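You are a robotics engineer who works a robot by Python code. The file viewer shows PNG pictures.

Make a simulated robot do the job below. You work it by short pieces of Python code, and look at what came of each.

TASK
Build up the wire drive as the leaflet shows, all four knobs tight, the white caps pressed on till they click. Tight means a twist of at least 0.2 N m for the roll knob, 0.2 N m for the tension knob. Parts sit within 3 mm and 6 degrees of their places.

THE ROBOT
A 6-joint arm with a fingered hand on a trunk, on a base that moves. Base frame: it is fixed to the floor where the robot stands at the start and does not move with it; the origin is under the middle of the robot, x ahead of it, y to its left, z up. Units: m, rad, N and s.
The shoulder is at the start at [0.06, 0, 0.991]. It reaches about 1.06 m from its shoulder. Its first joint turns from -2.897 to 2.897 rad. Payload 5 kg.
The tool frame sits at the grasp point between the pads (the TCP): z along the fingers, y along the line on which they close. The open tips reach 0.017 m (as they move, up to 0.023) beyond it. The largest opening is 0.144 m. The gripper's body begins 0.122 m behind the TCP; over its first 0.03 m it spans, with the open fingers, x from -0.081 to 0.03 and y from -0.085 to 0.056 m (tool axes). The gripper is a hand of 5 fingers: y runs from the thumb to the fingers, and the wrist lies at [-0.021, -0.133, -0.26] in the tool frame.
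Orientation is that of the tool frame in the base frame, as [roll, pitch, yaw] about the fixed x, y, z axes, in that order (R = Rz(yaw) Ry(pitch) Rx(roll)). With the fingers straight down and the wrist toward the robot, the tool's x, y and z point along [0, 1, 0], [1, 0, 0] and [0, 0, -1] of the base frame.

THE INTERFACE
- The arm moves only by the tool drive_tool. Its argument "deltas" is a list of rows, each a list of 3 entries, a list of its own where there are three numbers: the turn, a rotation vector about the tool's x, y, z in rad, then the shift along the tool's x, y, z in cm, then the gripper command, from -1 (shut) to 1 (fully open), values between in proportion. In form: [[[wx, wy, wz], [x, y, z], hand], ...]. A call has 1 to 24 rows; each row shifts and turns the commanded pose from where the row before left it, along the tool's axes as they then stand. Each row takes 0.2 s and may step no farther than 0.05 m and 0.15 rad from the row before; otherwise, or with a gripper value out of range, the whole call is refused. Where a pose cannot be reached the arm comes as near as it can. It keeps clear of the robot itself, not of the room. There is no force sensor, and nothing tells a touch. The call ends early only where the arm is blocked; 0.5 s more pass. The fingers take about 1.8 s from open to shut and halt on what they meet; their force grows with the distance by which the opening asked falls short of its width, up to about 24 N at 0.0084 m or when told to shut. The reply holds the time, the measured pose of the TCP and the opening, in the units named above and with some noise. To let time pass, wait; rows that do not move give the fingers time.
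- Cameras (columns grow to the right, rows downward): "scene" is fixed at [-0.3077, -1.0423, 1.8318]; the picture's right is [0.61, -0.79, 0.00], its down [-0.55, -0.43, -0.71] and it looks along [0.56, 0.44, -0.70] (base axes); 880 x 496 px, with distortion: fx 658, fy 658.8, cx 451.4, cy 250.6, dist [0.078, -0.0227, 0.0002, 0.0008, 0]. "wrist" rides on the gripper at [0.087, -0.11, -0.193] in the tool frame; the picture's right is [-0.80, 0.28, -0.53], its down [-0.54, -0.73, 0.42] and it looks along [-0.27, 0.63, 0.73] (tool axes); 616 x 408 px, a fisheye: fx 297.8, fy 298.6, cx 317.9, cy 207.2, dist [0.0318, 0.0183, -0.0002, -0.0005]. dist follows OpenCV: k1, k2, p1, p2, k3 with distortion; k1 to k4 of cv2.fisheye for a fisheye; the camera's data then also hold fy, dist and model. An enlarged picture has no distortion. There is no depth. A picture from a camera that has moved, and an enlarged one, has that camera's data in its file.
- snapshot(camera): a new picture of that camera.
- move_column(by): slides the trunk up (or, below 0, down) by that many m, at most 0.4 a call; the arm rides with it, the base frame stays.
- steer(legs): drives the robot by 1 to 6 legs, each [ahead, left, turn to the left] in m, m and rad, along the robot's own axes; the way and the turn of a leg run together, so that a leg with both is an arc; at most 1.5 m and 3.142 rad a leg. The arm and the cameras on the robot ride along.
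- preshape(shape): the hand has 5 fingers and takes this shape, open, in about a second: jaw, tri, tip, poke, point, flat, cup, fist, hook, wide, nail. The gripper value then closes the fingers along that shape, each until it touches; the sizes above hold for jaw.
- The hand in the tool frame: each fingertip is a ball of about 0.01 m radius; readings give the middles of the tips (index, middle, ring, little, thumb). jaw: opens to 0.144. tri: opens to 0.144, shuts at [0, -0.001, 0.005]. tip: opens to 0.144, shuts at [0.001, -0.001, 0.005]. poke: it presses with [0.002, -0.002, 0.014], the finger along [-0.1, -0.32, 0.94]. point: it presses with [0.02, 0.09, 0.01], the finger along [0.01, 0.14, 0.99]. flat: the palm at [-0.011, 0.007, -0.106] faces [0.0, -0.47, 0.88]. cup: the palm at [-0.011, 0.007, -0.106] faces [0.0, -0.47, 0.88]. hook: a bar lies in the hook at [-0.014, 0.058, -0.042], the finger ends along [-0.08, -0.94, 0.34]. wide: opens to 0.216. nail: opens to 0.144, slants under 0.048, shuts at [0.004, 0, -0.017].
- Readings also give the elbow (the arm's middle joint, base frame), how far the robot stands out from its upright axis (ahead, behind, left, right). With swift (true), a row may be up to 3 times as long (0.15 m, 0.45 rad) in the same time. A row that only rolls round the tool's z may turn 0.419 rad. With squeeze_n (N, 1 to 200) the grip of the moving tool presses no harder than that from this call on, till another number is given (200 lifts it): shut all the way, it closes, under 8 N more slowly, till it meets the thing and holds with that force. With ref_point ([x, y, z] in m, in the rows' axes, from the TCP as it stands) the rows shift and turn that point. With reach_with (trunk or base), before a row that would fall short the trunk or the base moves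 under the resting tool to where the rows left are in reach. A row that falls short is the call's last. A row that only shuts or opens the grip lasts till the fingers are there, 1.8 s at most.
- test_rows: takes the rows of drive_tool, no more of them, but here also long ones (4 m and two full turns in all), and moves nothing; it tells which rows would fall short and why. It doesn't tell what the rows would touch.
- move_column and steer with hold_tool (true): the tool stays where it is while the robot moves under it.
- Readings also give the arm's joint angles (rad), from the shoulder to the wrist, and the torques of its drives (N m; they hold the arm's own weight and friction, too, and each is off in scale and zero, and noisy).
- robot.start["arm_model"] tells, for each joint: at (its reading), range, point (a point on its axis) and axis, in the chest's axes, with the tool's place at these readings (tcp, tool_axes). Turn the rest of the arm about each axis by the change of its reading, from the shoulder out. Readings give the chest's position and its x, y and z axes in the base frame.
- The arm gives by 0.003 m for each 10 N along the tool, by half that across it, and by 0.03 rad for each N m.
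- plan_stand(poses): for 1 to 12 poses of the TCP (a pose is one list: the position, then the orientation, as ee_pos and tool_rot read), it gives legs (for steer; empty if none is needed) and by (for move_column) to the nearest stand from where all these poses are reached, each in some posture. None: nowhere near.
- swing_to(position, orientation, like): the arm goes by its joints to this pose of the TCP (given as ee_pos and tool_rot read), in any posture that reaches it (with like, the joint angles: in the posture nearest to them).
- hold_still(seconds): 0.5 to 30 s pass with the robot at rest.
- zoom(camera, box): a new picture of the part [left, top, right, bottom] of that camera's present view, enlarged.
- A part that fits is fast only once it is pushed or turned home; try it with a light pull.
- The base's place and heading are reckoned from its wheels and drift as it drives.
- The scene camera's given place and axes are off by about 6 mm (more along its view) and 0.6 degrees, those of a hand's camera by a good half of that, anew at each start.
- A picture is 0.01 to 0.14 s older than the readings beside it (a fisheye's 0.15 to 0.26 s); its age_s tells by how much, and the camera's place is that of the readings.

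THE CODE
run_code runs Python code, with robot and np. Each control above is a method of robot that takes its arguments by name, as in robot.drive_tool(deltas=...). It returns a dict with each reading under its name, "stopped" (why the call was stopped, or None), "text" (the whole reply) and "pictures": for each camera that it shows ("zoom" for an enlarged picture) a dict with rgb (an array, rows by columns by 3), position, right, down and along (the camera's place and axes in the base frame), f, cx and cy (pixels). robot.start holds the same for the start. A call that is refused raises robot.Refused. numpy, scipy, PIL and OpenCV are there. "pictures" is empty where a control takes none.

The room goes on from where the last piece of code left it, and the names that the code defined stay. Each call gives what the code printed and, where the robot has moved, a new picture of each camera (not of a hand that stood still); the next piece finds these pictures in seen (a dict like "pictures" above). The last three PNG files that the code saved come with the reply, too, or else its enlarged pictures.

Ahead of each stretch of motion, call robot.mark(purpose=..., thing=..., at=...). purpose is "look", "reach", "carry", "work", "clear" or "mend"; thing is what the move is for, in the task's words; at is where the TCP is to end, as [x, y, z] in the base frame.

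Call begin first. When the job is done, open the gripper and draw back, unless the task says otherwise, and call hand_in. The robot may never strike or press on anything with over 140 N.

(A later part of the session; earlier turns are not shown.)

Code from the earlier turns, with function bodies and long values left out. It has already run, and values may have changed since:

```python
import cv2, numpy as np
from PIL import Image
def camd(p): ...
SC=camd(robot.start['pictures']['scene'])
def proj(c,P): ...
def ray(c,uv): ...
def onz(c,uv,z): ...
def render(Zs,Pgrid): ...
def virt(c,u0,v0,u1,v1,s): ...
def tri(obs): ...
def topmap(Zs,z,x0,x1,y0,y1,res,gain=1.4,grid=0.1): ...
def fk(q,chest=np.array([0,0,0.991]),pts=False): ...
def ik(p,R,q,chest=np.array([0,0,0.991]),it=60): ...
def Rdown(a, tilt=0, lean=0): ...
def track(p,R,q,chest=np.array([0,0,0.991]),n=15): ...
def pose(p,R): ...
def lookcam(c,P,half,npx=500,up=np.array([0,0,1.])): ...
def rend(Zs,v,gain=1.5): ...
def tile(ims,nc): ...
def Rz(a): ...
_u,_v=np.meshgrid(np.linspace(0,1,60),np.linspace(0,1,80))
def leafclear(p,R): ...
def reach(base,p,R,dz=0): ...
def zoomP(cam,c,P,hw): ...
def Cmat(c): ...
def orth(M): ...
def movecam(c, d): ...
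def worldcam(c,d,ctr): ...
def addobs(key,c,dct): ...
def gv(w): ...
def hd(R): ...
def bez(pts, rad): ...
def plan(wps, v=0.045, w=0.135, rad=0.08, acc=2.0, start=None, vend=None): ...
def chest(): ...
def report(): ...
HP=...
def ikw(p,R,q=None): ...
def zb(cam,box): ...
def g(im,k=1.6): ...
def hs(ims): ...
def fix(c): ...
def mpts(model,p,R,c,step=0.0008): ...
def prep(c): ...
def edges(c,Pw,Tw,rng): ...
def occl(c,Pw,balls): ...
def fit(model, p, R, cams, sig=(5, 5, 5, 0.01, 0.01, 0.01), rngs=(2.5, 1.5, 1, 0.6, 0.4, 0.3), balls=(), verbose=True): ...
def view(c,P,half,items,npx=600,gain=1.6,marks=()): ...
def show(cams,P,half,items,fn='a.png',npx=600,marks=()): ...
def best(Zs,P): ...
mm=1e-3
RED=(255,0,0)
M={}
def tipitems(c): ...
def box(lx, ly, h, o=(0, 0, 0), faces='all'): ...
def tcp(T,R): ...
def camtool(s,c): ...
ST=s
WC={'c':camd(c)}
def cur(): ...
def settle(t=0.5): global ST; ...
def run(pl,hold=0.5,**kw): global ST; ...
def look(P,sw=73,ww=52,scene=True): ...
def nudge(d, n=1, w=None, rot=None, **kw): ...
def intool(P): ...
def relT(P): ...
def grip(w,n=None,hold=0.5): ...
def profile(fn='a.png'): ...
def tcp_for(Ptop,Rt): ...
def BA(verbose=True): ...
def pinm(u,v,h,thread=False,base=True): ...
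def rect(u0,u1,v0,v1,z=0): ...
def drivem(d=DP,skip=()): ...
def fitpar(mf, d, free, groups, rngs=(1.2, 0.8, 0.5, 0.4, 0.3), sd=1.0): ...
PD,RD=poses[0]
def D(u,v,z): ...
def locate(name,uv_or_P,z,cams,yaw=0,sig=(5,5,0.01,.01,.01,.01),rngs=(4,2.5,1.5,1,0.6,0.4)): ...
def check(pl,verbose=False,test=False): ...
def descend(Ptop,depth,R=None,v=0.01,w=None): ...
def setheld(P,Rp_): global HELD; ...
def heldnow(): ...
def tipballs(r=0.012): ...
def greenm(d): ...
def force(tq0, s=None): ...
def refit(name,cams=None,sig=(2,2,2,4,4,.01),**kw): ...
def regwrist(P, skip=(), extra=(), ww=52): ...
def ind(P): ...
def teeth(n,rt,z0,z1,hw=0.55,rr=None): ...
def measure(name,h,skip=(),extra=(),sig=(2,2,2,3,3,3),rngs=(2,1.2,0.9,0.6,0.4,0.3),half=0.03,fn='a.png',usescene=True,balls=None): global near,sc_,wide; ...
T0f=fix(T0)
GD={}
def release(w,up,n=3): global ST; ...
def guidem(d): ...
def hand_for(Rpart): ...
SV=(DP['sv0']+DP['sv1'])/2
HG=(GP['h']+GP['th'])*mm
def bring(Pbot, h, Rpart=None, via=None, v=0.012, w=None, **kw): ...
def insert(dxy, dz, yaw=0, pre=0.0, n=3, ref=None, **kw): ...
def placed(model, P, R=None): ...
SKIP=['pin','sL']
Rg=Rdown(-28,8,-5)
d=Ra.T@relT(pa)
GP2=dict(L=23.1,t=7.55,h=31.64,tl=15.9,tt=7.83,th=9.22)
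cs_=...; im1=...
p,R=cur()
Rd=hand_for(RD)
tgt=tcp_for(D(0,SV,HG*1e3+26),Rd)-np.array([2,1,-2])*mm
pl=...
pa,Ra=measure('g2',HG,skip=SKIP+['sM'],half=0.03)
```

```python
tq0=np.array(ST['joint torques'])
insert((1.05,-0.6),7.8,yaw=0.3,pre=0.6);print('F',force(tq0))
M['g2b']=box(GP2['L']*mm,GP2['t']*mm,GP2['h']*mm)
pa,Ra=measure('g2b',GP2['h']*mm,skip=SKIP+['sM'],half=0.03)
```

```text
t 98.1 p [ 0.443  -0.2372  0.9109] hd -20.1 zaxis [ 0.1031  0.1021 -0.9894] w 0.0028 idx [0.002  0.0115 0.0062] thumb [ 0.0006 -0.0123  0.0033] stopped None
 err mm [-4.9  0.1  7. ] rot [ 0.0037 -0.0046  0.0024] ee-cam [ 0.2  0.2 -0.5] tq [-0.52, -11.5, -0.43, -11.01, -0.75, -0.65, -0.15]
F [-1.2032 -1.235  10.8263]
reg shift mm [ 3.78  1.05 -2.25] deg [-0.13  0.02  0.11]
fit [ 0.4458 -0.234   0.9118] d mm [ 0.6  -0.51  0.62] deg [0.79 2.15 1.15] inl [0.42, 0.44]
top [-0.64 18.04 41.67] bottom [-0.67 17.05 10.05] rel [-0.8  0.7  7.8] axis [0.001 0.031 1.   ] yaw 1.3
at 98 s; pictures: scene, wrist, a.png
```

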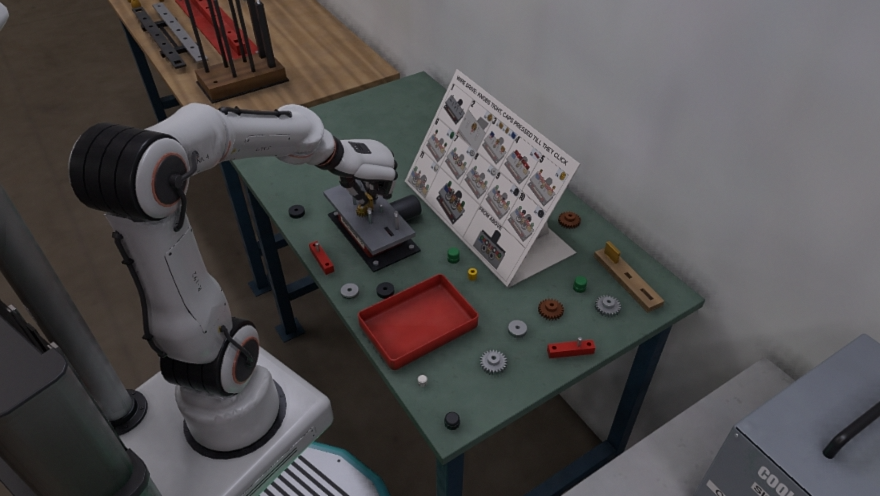

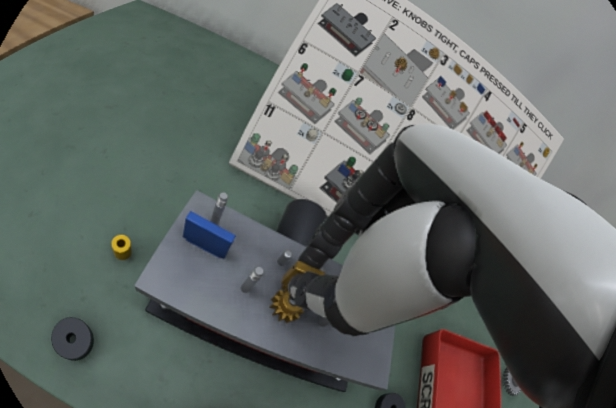

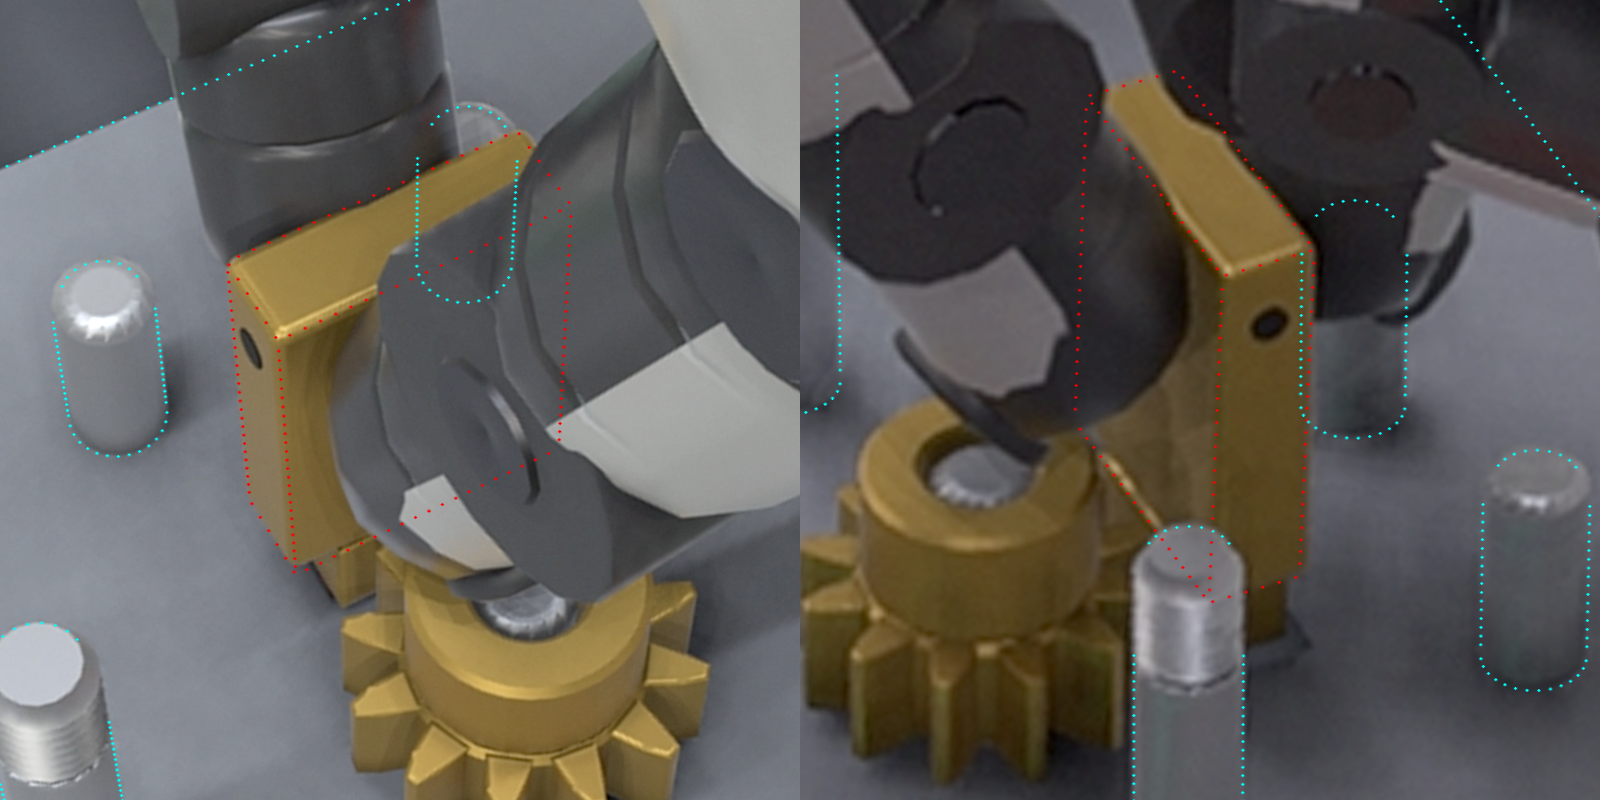

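```python
robot.mark(purpose='mend',thing='short brass guide',at=(cur()[0]+[0,0,0.001]).tolist())
nudge(RD@np.array([0,0,6.2])*mm,2);print('F',force(tq0))
pa,Ra=measure('g2',HG,skip=SKIP+['sM'],half=0.025)
```

```text
t 99.3 p [ 0.4439 -0.2364  0.9116] hd -19.9 zaxis [ 0.1013  0.1    -0.9898] w 0.0025 idx [0.002  0.0115 0.0062] thumb [ 0.0006 -0.0123  0.0033] stopped None
 err mm [-2.9 -0.2 -3.3] rot [-0.0002  0.0013  0.0002] ee-cam [-1.2 -1.2 -0.3] tq [-0.07, -17.01, -0.56, -15.89, -1.44, -1.07, 0.03]
F [ 0.1165  0.0964 -0.2903]
reg shift mm [ 3.61  0.05 -1.13] deg [-0.06  0.04 -0.05]
fit [ 0.4462 -0.234   0.913 ] d mm [-0.39  0.12 -0.57] deg [-0.34 -1.99 -0.72] inl [0.41, 0.4]
top [-0.7  18.37 42.9 ] bottom [-0.89 18.47  2.04] rel [-1.1  0.8  7.3] axis [ 0.005 -0.002  1.   ] yaw 0.5
at 99 s; pictures: scene, wrist, a.png
```

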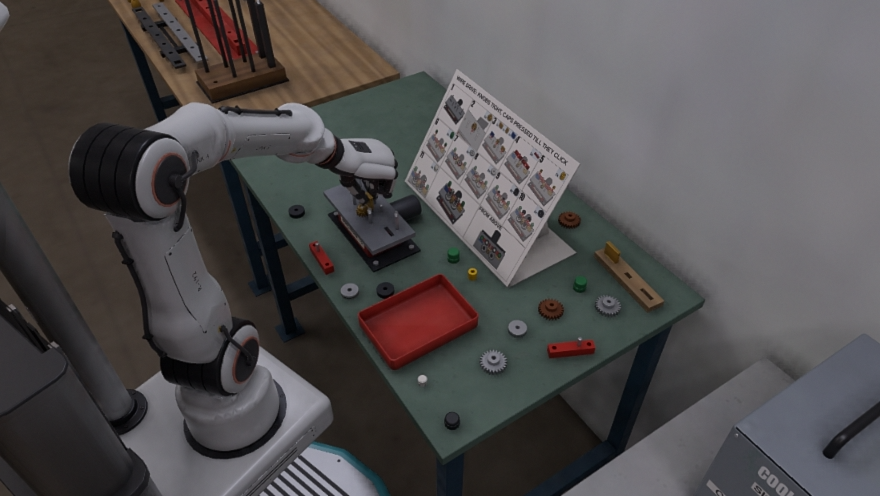

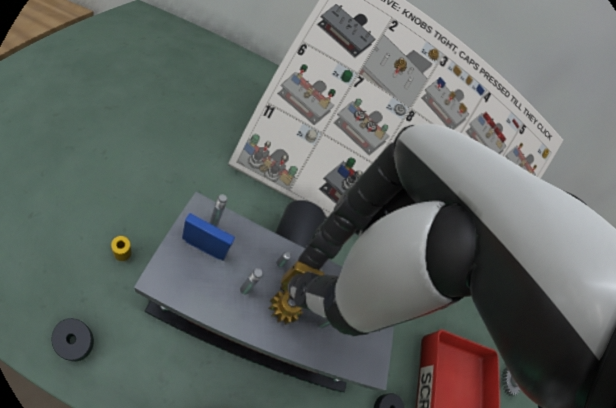

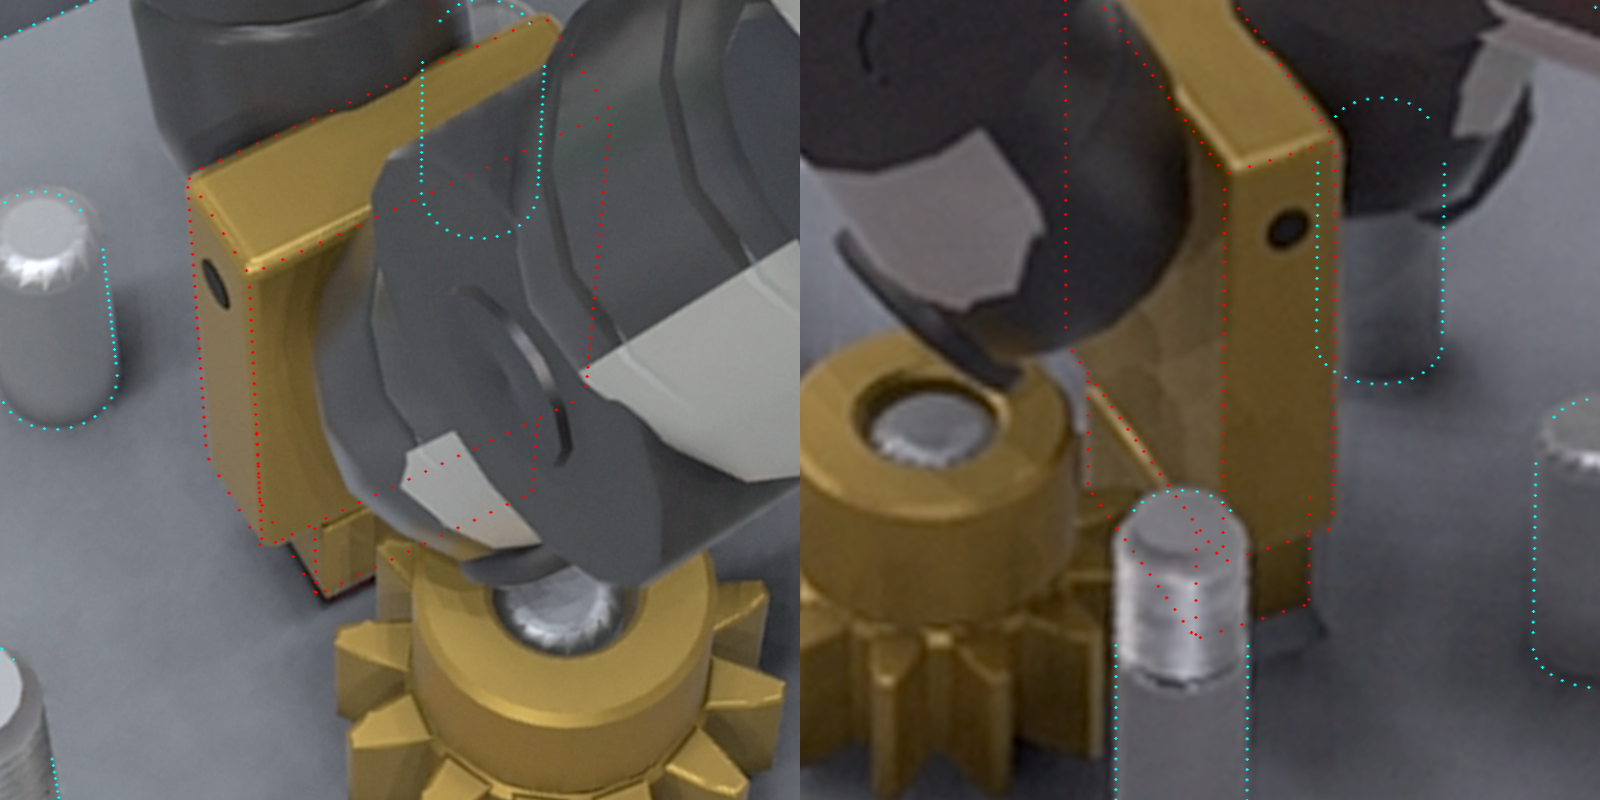

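```python
nudge(RD@np.array([0.95,0.6,-0.7])*mm,1);print('F',force(tq0))
pa,Ra=measure('g2',HG,skip=SKIP+['sM'],half=0.025,rngs=(1.2,0.8,0.5,0.3))
```

```text
t 100.5 p [ 0.4444 -0.2383  0.9096] hd -19.9 zaxis [ 0.1018  0.0985 -0.9899] w 0.0025 idx [0.002  0.0115 0.0062] thumb [ 0.0006 -0.0123  0.0033] stopped None
 err mm [-3.4 -0.9 -0.2] rot [-0.0004 -0.0012  0.0009] ee-cam [-1.1 -0.3  0.5] tq [-0.34, -16.29, -0.38, -16.35, -1.38, -0.99, -0.03]
F [-1.1544 -0.3768  0.799 ]
reg shift mm [ 3.14  1.28 -0.76] deg [ 0.03  0.08 -0.04]
fit [ 0.4462 -0.2347  0.9112] d mm [-0.   -0.02 -0.09] deg [-0.21 -0.09 -0.52] inl [0.4, 0.44]
top [-0.02 18.64 41.17] bottom [-0.09 18.83  0.31] rel [-1.1  0.8  7.2] axis [ 0.002 -0.005  1.   ] yaw 0.0
at 100 s; pictures: scene, wrist, a.png
```

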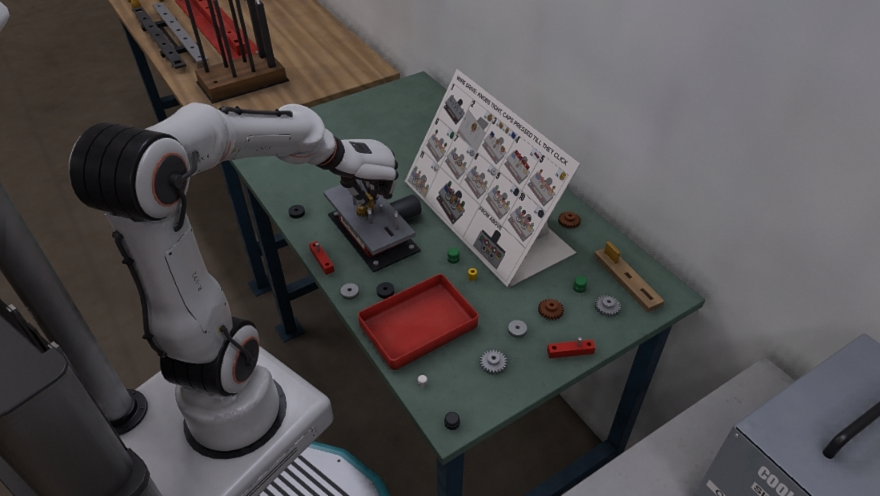

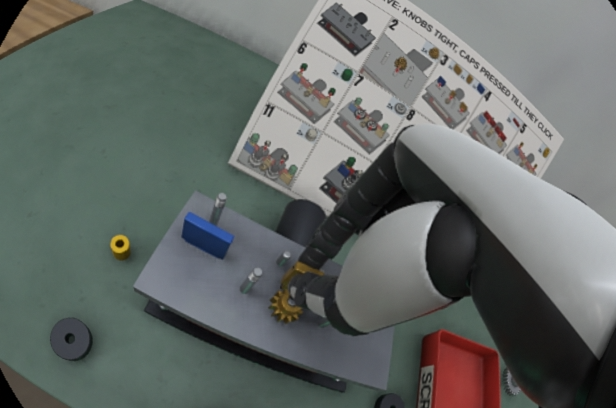

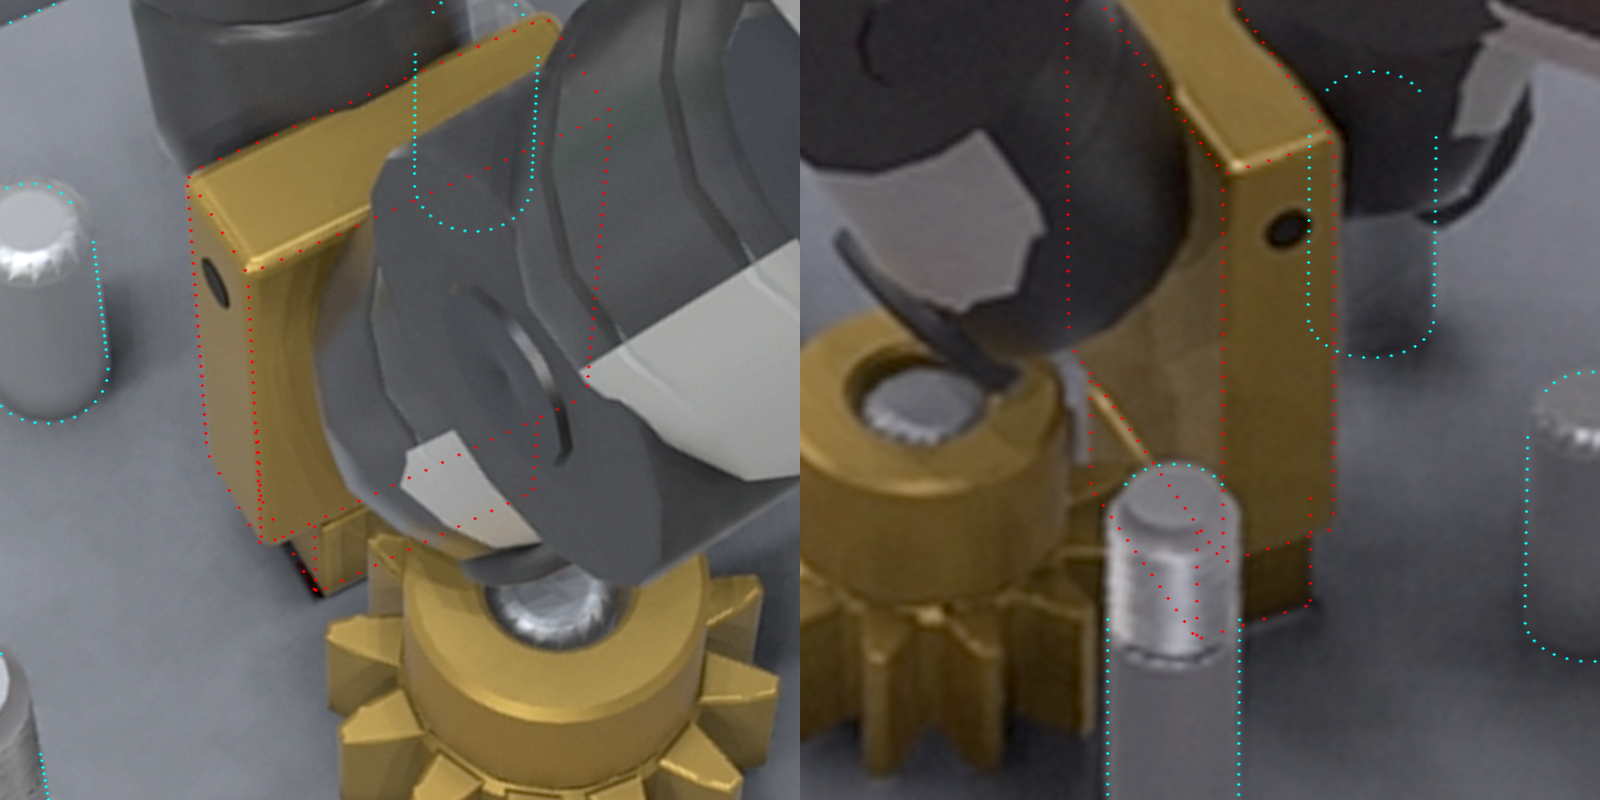

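```python
robot.mark(purpose='carry',thing='short brass guide',at=(cur()[0]-[0,0,0.005]).tolist())
nudge(RD@np.array([0.1,0.35,-2.8])*mm,2);print('F',force(tq0))
pa,Ra=measure('g2b',GP2['h']*mm,skip=SKIP+['sM'],half=0.025,rngs=(1.2,0.8,0.5,0.3))
```

```text
t 101.6 p [ 0.4454 -0.2375  0.9075] hd -20.0 zaxis [ 0.1014  0.0994 -0.9899] w 0.0028 idx [0.002  0.0115 0.0062] thumb [ 0.0006 -0.0123  0.0033] stopped None
 err mm [-2.5 -0.3  1.5] rot [ 0.0005 -0.0009 -0.0001] ee-cam [-1.7 -1.1  0.1] tq [-0.08, -15.4, -0.57, -15.58, -1.31, -0.96, -0.06]
F [-1.9671 -0.2134  2.7759]
reg shift mm [ 3.31 -0.26 -1.15] deg [ 0.    0.13 -0.  ]
fit [ 0.4476 -0.2356  0.9088] d mm [ 0.29 -0.01 -0.01] deg [0.77 1.36 0.68] inl [0.45, 0.33]
top [ 0.32 20.23 38.74] bottom [ 0.1  19.49  7.11] rel [-0.8  0.8  7.2] axis [0.007 0.023 1.   ] yaw 0.7
at 102 s; pictures: scene, wrist, a.png
```

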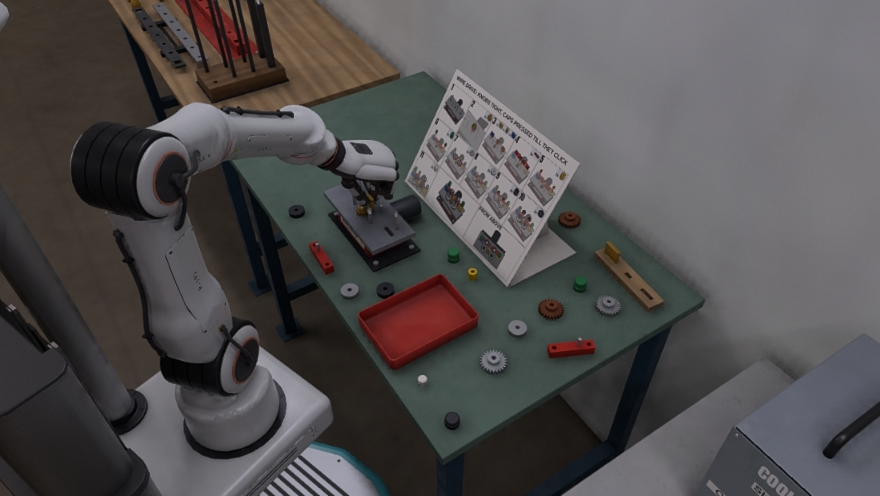

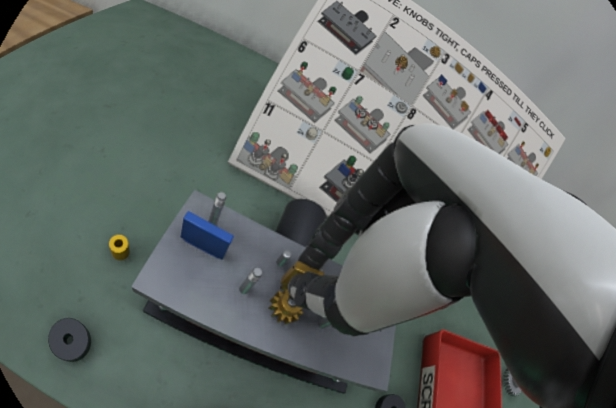

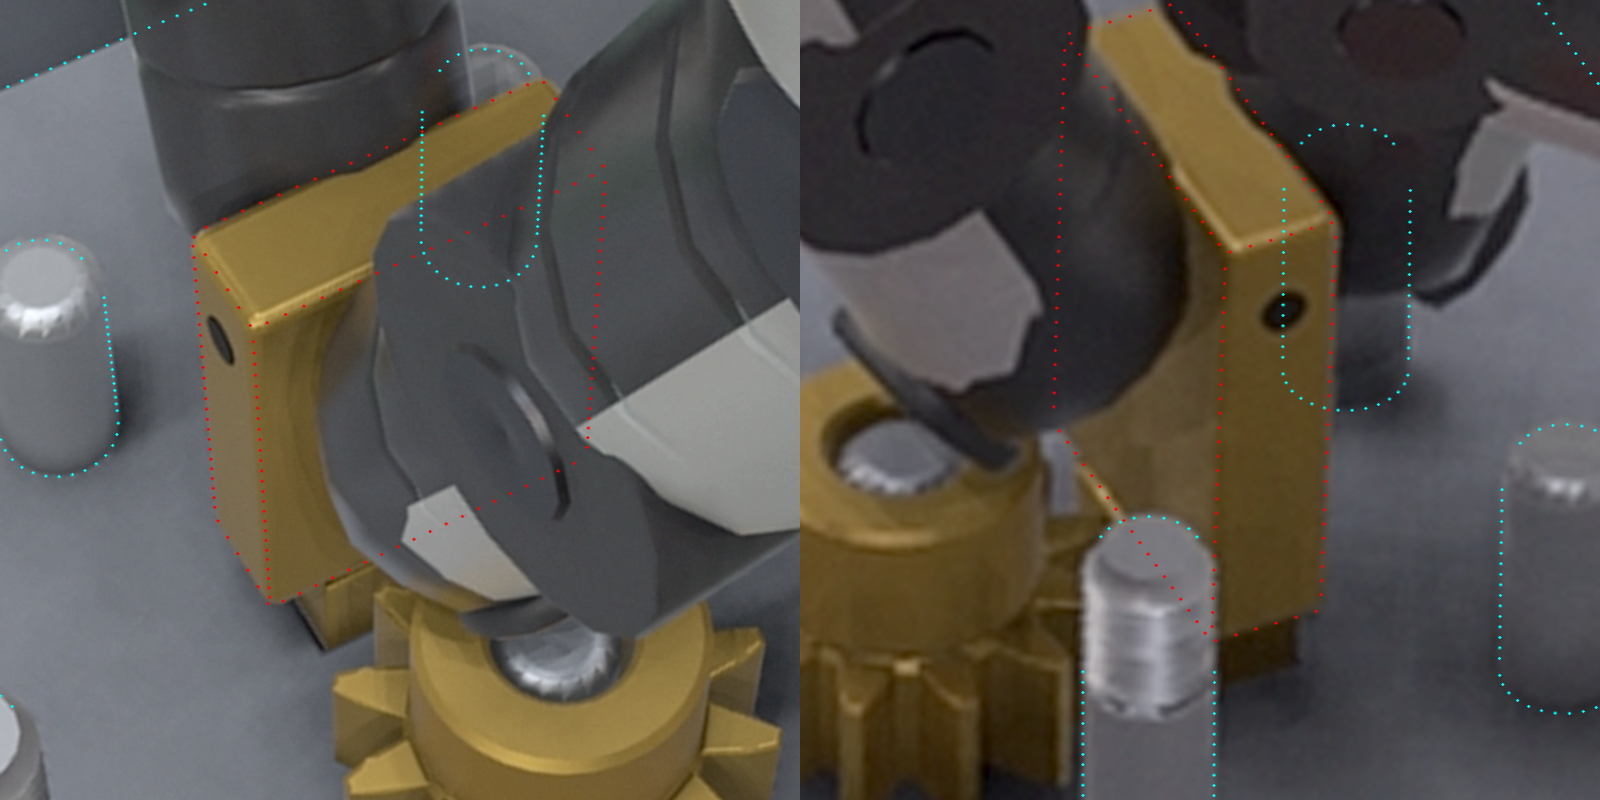

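```python
nudge(RD@np.array([0,-0.8,0.2])*mm,1,hold=0)
grip(0.0105);print('F',force(tq0))
near,wide=regwrist(D(0,SV,20),SKIP+['sM']);sc_=fix(zoomP('scene',fix(SC),D(0,SV,20),73))
P_=D(0,SV,GP2['h'])
show([near,sc_],D(0,SV,18),0.03,[(M['g2b'],P_,RD,RED)],npx=800)
```

```text
t 102.2 p [ 0.4449 -0.24    0.9082] hd -20.0 zaxis [ 0.1035  0.0969 -0.9899] w 0.0028 idx [0.002  0.0115 0.0062] thumb [ 0.0006 -0.0123  0.0033] stopped None
 err mm [-3.1 -2.4  1.6] rot [-0.0026 -0.0042 -0.0007] ee-cam [-1.1  0.4 -0.5] tq [-0.3, -15.91, -0.39, -14.88, -1.25, -0.66, -0.11]
t 103.9 p [ 0.4445 -0.239   0.9082] hd -20.0 zaxis [ 0.1025  0.0976 -0.9899] w 0.0103 idx [0.0015 0.0153 0.006 ] thumb [ 0.0025 -0.0164  0.0043] stopped None
 err mm [-0.3  1.   0. ] rot [0.0007 0.0009 0.0004] ee-cam [-1.7 -0.9 -0.7] tq [-0.27, -15.31, -0.79, -14.97, -1.21, -0.94, -0.02]
F [-0.973  -0.4624  2.9945]
reg shift mm [ 2.45  0.94 -1.73] deg [0.1  0.13 0.03]
at 104 s; pictures: scene, wrist, a.png
```

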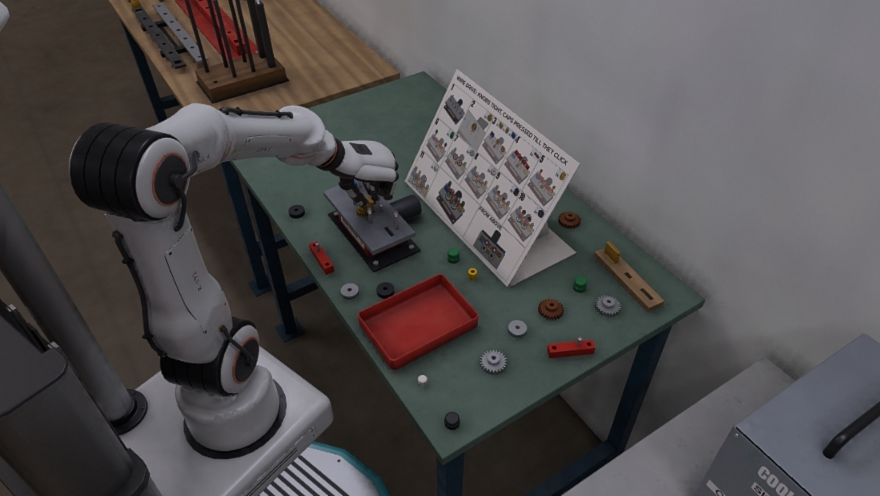

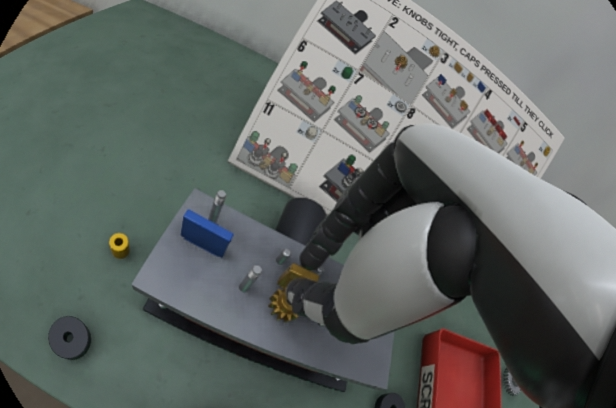

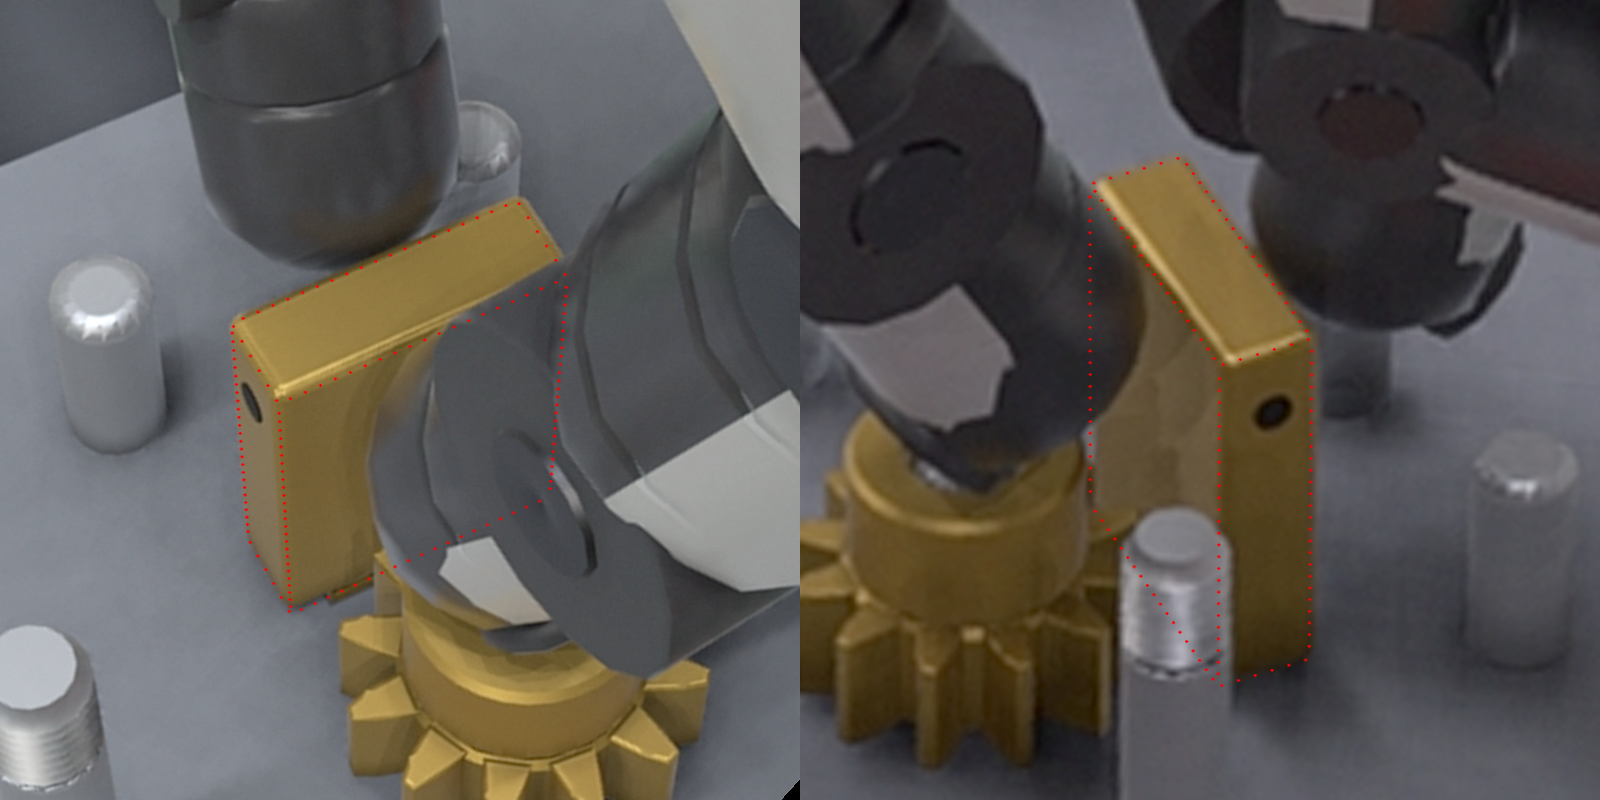

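```python
SKIP=['pin','sL','sM']
BRc=onz(T0f,(1078,832),0.8015);BLc=onz(T0f,(718,464),0.8015)
eL=(BLc-BRc)/np.linalg.norm(BLc-BRc)
def onplane(c,uv,P0,n): d=ray(c,uv)[0];return c['position']+d*((P0-c['position'])@n)/(d@n)
TRc=onplane(T0f,(1328,402),BRc,eL);TLc=onplane(T0f,(899,71),BLc,eL);print(BRc,BLc,TRc,TLc)
LC=np.array([BRc,TRc,TRc+BLc-BRc,BLc]);LP=(LC[0]+_u.reshape(-1,1)*(LC[1]-LC[0])+_v.reshape(-1,1)*(LC[3]-LC[0]))
HP['cam']=([0.087,-0.11,-0.193],0.02);HP['stalk']=([0.045,-0.10,-0.20],0.02)
Pg=GD['g1'][1]+GD['g1'][2][:,0]*0.013
for t in (16,19,22):
    Rg=Rdown(-28,t,-5);print(t,[leafclear(tcp(Pg+[0,0,dz],Rg),Rg) for dz in (-0.01,0.02,0.05)])
Rg=Rdown(-28,21,-5)
p,R=cur();tg=tcp(Pg+[0,0,0.024],Rg)+np.array([3,2,-2])*mm
pl=plan([(p+[0,0,0.055],None,0.013),([0.42,-0.47,0.975],Rdown(-35,12,-5),0.022),([0.49,-0.75,0.95],Rdown(-35,21,-5),None),(tg+[-0.01,-0.03,0.04],Rg,None),(tg,Rg,None)],rad=0.1,v=0.044)
if check(pl):
    robot.mark(purpose='reach',thing='long brass guide',at=tcp(Pg-[0,0,0.009],Rg).tolist());run(pl)
    M['g1b']=M['g3b'];M['g1']=M['g3']
    cs_=look(GD['g1'][1]-[0,0,0.015],ww=60)
    pa,Ra=fit(M['g1b'],GD['g1'][1],GD['g1'][2],cs_[:1],sig=(5,5,1,.01,.01,1),rngs=(4,2.5,1.5,1,.6,.4),balls=tipballs());print(relT(pa),hd(Ra))
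    Image.fromarray(np.hstack([view(c,pa,0.045,tipitems(c)+[(M['g1b'],pa,Ra,RED)],800) for c in cs_])).save('a.png')
```

```text
[ 0.4992 -0.5741  0.8015] [ 0.6301 -0.1734  0.8015] [ 0.6422 -0.6209  1.0626] [ 0.774  -0.2204  1.0646]
16 [('cam', np.float64(0.012)), ('cam', np.float64(0.024)), ('cam', np.float64(0.039))]
19 [('cam', np.float64(0.022)), ('cam', np.float64(0.032)), ('cam', np.float64(0.046))]
22 [('cam', np.float64(0.032)), ('cam', np.float64(0.041)), ('cam', np.float64(0.053))]
rows 20 ikerr 0.0000 maxdq 0.34 sv 0.042 q4 1.17..2.32 q [ 0.59  0.76  0.    1.2   0.54  0.63 -0.6 ] leaf ('cam', np.float64(0.035))
t 109.5 p [ 0.6926 -0.7203  0.877 ] hd -30.0 zaxis [ 0.2486  0.2756 -0.9286] w 0.0196 idx [0.0018 0.021  0.0059] thumb [-0.0003 -0.0221  0.0048] stopped None
 err mm [-4.6 -3.2  3.2] rot [ 0.0021 -0.0036 -0.0028] ee-cam [-1.9 -0.2  0.8] tq [-0.18, -38.13, -0.68, -17.29, 0.84, -0.95, -0.07]
fit [ 0.6989 -0.704   0.8478] d mm [-1.22  0.86  0.31] deg [-0.    0.    0.14] inl [0.62]
[  5.6488  13.8924 -24.9192] -24.054314721289675
at 110 s; pictures: scene, wrist, a.png
```

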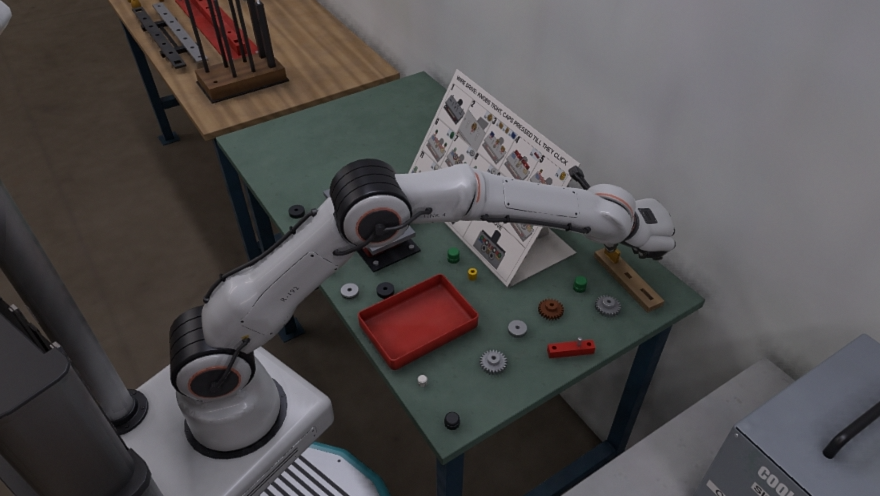

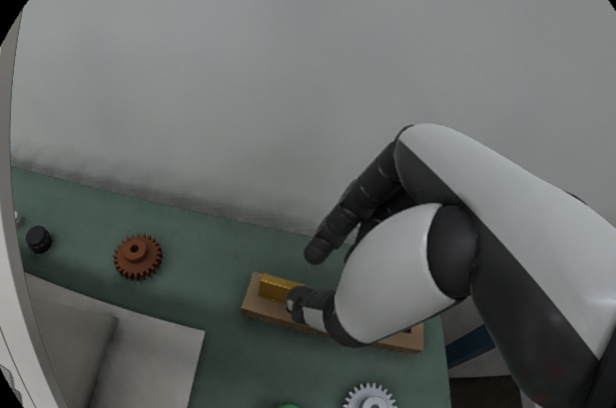

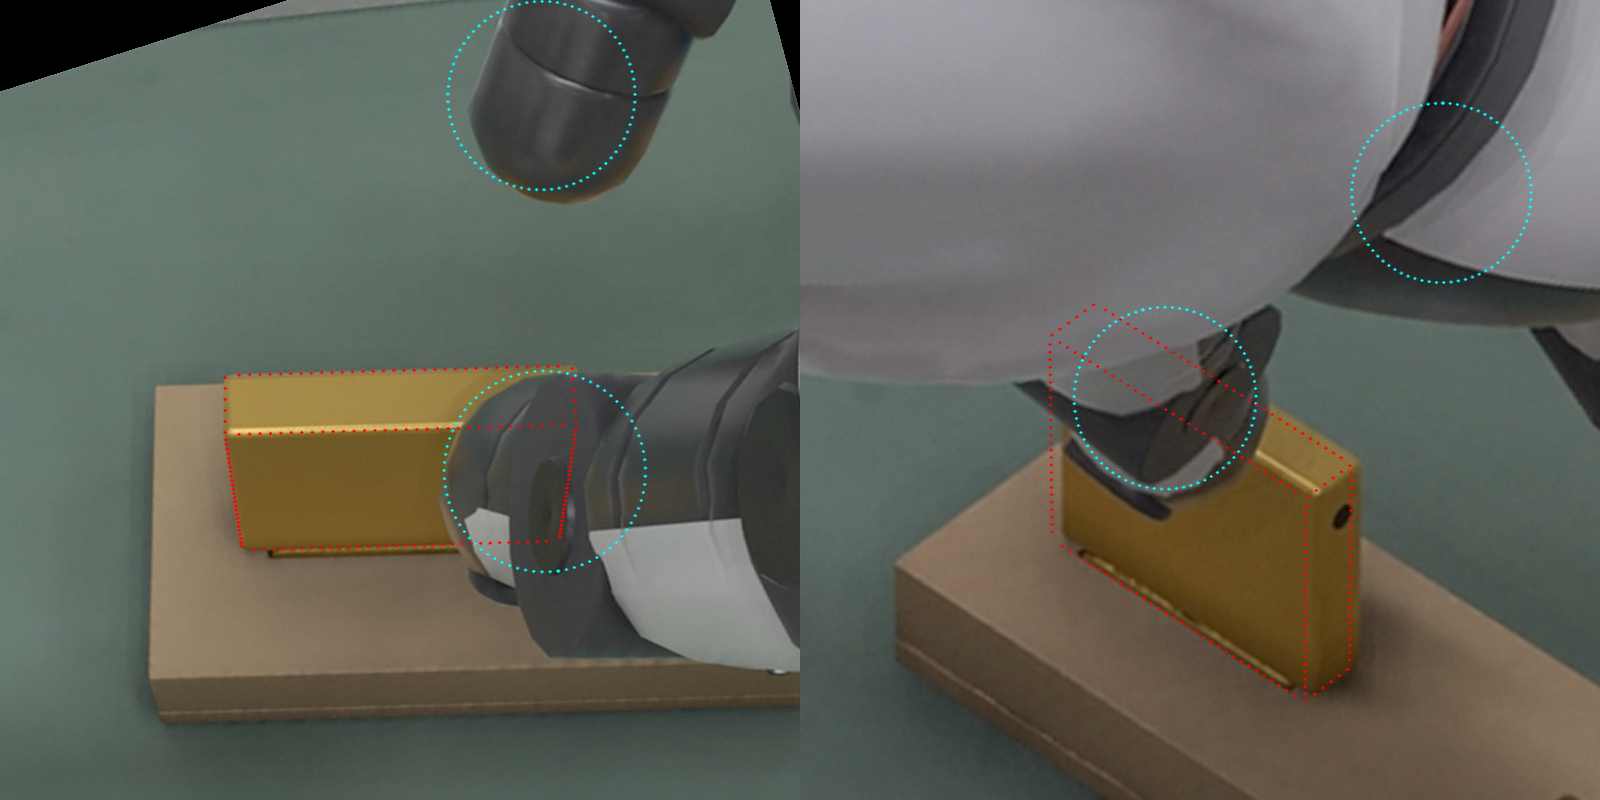

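```python
wk=fix(zb('wrist',[0,185,104,289]));wk2=fix(zb('wrist',[0,170,230,400]));WK=dict(WC['c'])
Image.fromarray(g(hs([wk['rgb'],wk2['rgb']]))).save('b.png')
Rg=Rdown(-24.5,21,-5)
descend(pa+Ra[:,0]*0.0125,0.009,Rg)
cs_=look(pa-[0,0,0.012],ww=60,scene=False)
pa,Ra=fit(M['g1b'],pa,Ra,cs_[:1],sig=(4,4,1,.01,.01,1),rngs=(3,2,1.5,1,.6,.4),balls=tipballs());d=Ra.T@relT(pa);print(d)
im1=[view(c,pa,0.04,tipitems(c)+[(M['g1b'],pa,Ra,RED)]) for c in cs_]
if -13.6<d[0]<-11.5 and abs(d[1])<2.5 and 7<d[2]<12:
    setheld(pa,Ra);grip(0,20)
    robot.mark(purpose='carry',thing='long brass guide',at=D(95,19,28).tolist())
    p,R=cur();run(plan([(p+[0,0,0.026],None,None)],v=0.008,acc=1))
    P_,R_=heldnow();cs_=look(P_-[0,0,0.015],ww=60);pa,Ra,_=refit('g1',cs_[:1],sig=(3,3,2,4,4,4),rngs=(3,2,1.5,1,.6,.4))
    im1+=[view(c,pa-[0,0,0.015],0.04,[(M['g1'],pa,Ra,RED)]) for c in cs_]
Image.fromarray(np.hstack(im1)).save('a.png')
```

```text
t 111.3 p [ 0.6931 -0.7175  0.8429] hd -26.2 zaxis [ 0.2259  0.2923 -0.9292] w 0.0196 idx [0.0018 0.021  0.0059] thumb [-0.0003 -0.0221  0.0048] stopped None
 err mm [-0.2  0.4 -0.2] rot [0.0035 0.001  0.0015] ee-cam [-0.4  2.5 -0.1] tq [0.15, -40.04, -0.36, -16.41, 1.0, -0.69, -0.06]
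fit [ 0.6977 -0.7056  0.8485] d mm [-1.17 -1.63  0.73] deg [-0.    0.    0.14] inl [0.69]
[-10.2451  -0.0709   9.9668]
at 111 s; pictures: scene, wrist, b.png, a.png
```

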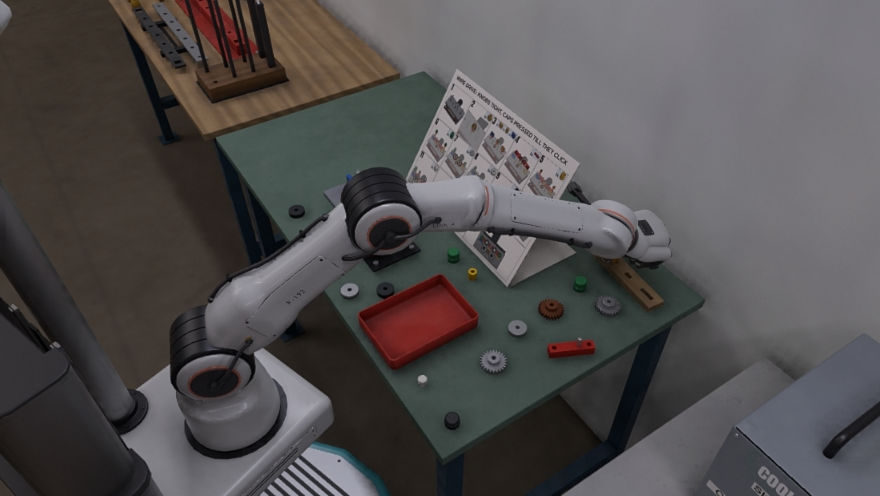

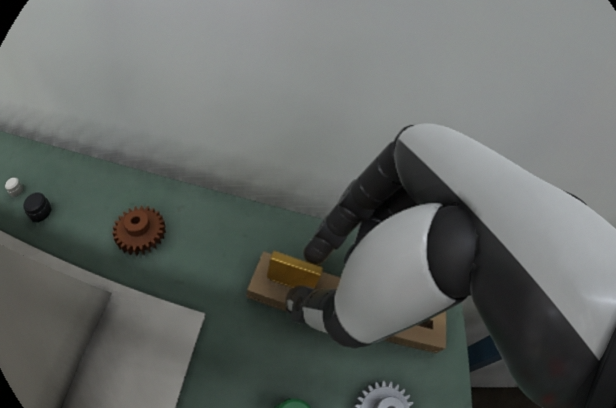

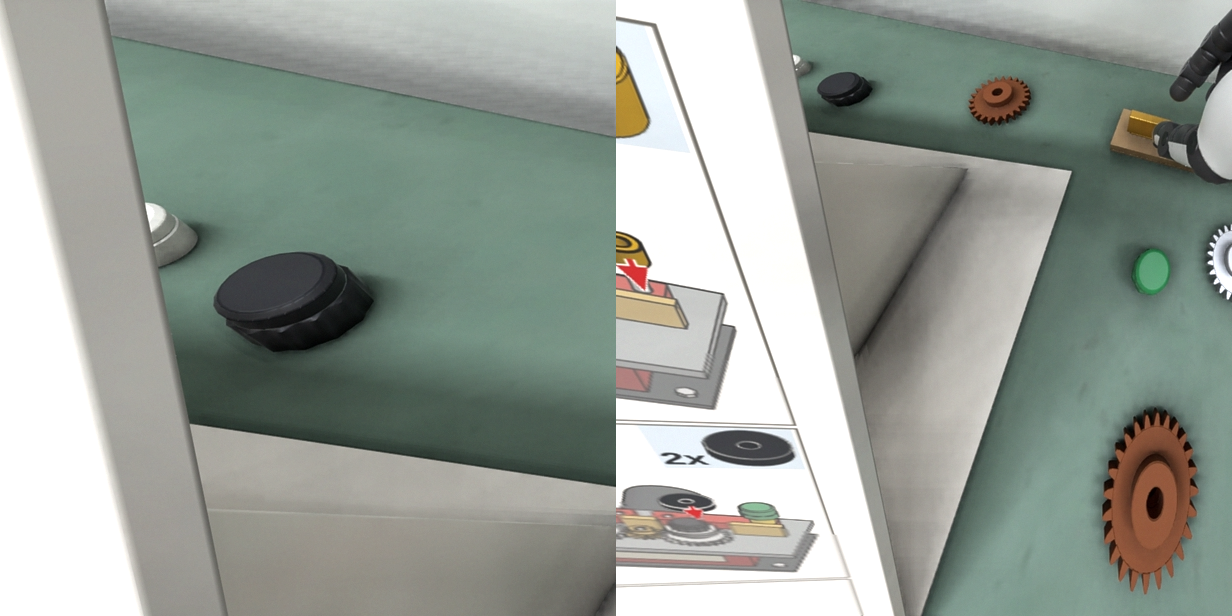

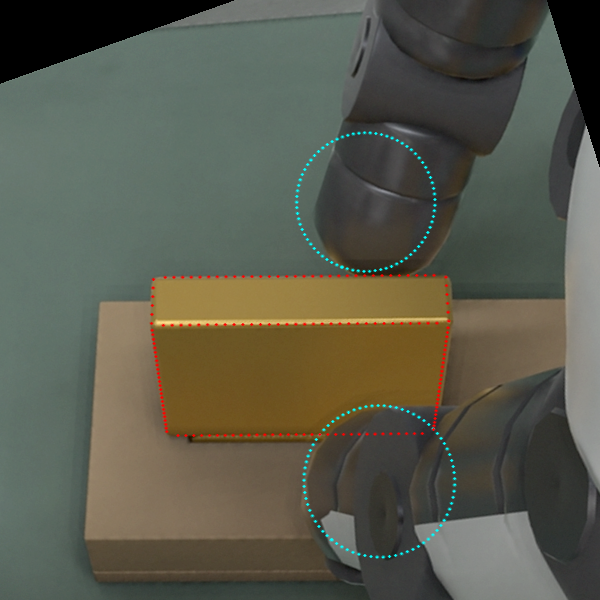

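```python
wk=fix(zb('wrist',[0,150,104,254]));wk2=fix(zb('wrist',[0,120,230,408]))
Image.fromarray(g(hs([wk['rgb'],wk2['rgb']]))).save('b.png')
nudge(Ra[:,0]*0.0027,1,hold=0.5)
cs_=look(pa-[0,0,0.012],ww=60,scene=False)
pa,Ra=fit(M['g1b'],pa,Ra,cs_[:1],sig=(4,4,1,.01,.01,1),rngs=(3,2,1.5,1,.6,.4),balls=tipballs());d=Ra.T@relT(pa);print(d)
im1=[view(c,pa,0.04,tipitems(c)+[(M['g1b'],pa,Ra,RED)]) for c in cs_]
if -14.2<d[0]<-11.5 and abs(d[1])<2.5 and 7<d[2]<12:
    setheld(pa,Ra);grip(0,20)
    robot.mark(purpose='carry',thing='long brass guide',at=D(95,19,28).tolist())
    p,R=cur();run(plan([(p+[0,0,0.026],None,None)],v=0.008,acc=1))
    P_,R_=heldnow();cs_=look(P_-[0,0,0.015],ww=60);pa,Ra,_=refit('g1',cs_[:1],sig=(3,3,2,4,4,4),rngs=(3,2,1.5,1,.6,.4))
    im1+=[view(c,pa-[0,0,0.015],0.04,[(M['g1'],pa,Ra,RED)]) for c in cs_]
Image.fromarray(np.hstack(im1)).save('a.png')
```

```text
t 112.3 p [ 0.693  -0.7185  0.8429] hd -26.4 zaxis [ 0.2289  0.2924 -0.9285] w 0.0196 idx [0.0018 0.021  0.0059] thumb [-0.0003 -0.0221  0.0048] stopped None
 err mm [1.  1.5 0.1] rot [ 0.001  -0.0021 -0.0035] ee-cam [-2.7 -0.   0.7] tq [-0.07, -39.57, -0.52, -17.16, 1.04, -0.6, -0.1]
fit [ 0.699 -0.704  0.849] d mm [1.36 1.59 0.46] deg [-0.   -0.   -0.22] inl [0.72]
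[-13.1941   0.1704  10.3677]
t 114.3 p [ 0.6931 -0.7185  0.8427] hd -26.4 zaxis [ 0.2289  0.2923 -0.9285] w 0.0015 idx [0.0022 0.0105 0.0059] thumb [ 0.0003 -0.012   0.0034] stopped None
 err mm [ 0.1 -0.  -0.2] rot [-0.0001  0.0001 -0.0002] ee-cam [-2.7  0.1  0.7] tq [-0.18, -40.08, -0.49, -17.0, 1.05, -0.7, -0.02]
t 116.5 p [ 0.6907 -0.7176  0.868 ] hd -26.3 zaxis [ 0.2265  0.2919 -0.9292] w 0.0015 idx [0.0022 0.0105 0.0059] thumb [ 0.0003 -0.012   0.0034] stopped None
 err mm [-2.4  0.9 -0.7] rot [-0.0008  0.0021  0.0016] ee-cam [-0.4 -0.9  0.2] tq [0.03, -39.8, -0.62, -17.19, 1.18, -0.76, -0.03]
fit [ 0.6952 -0.7023  0.874 ] d mm [-1.45  0.85 -0.08] deg [-1.92 -0.83  1.64] inl [0.62]
rel [ 4.1019 12.8406 10.2674] axis [-0.0129  0.0342  0.9993]
at 116 s; pictures: scene, wrist, b.png, a.png
```

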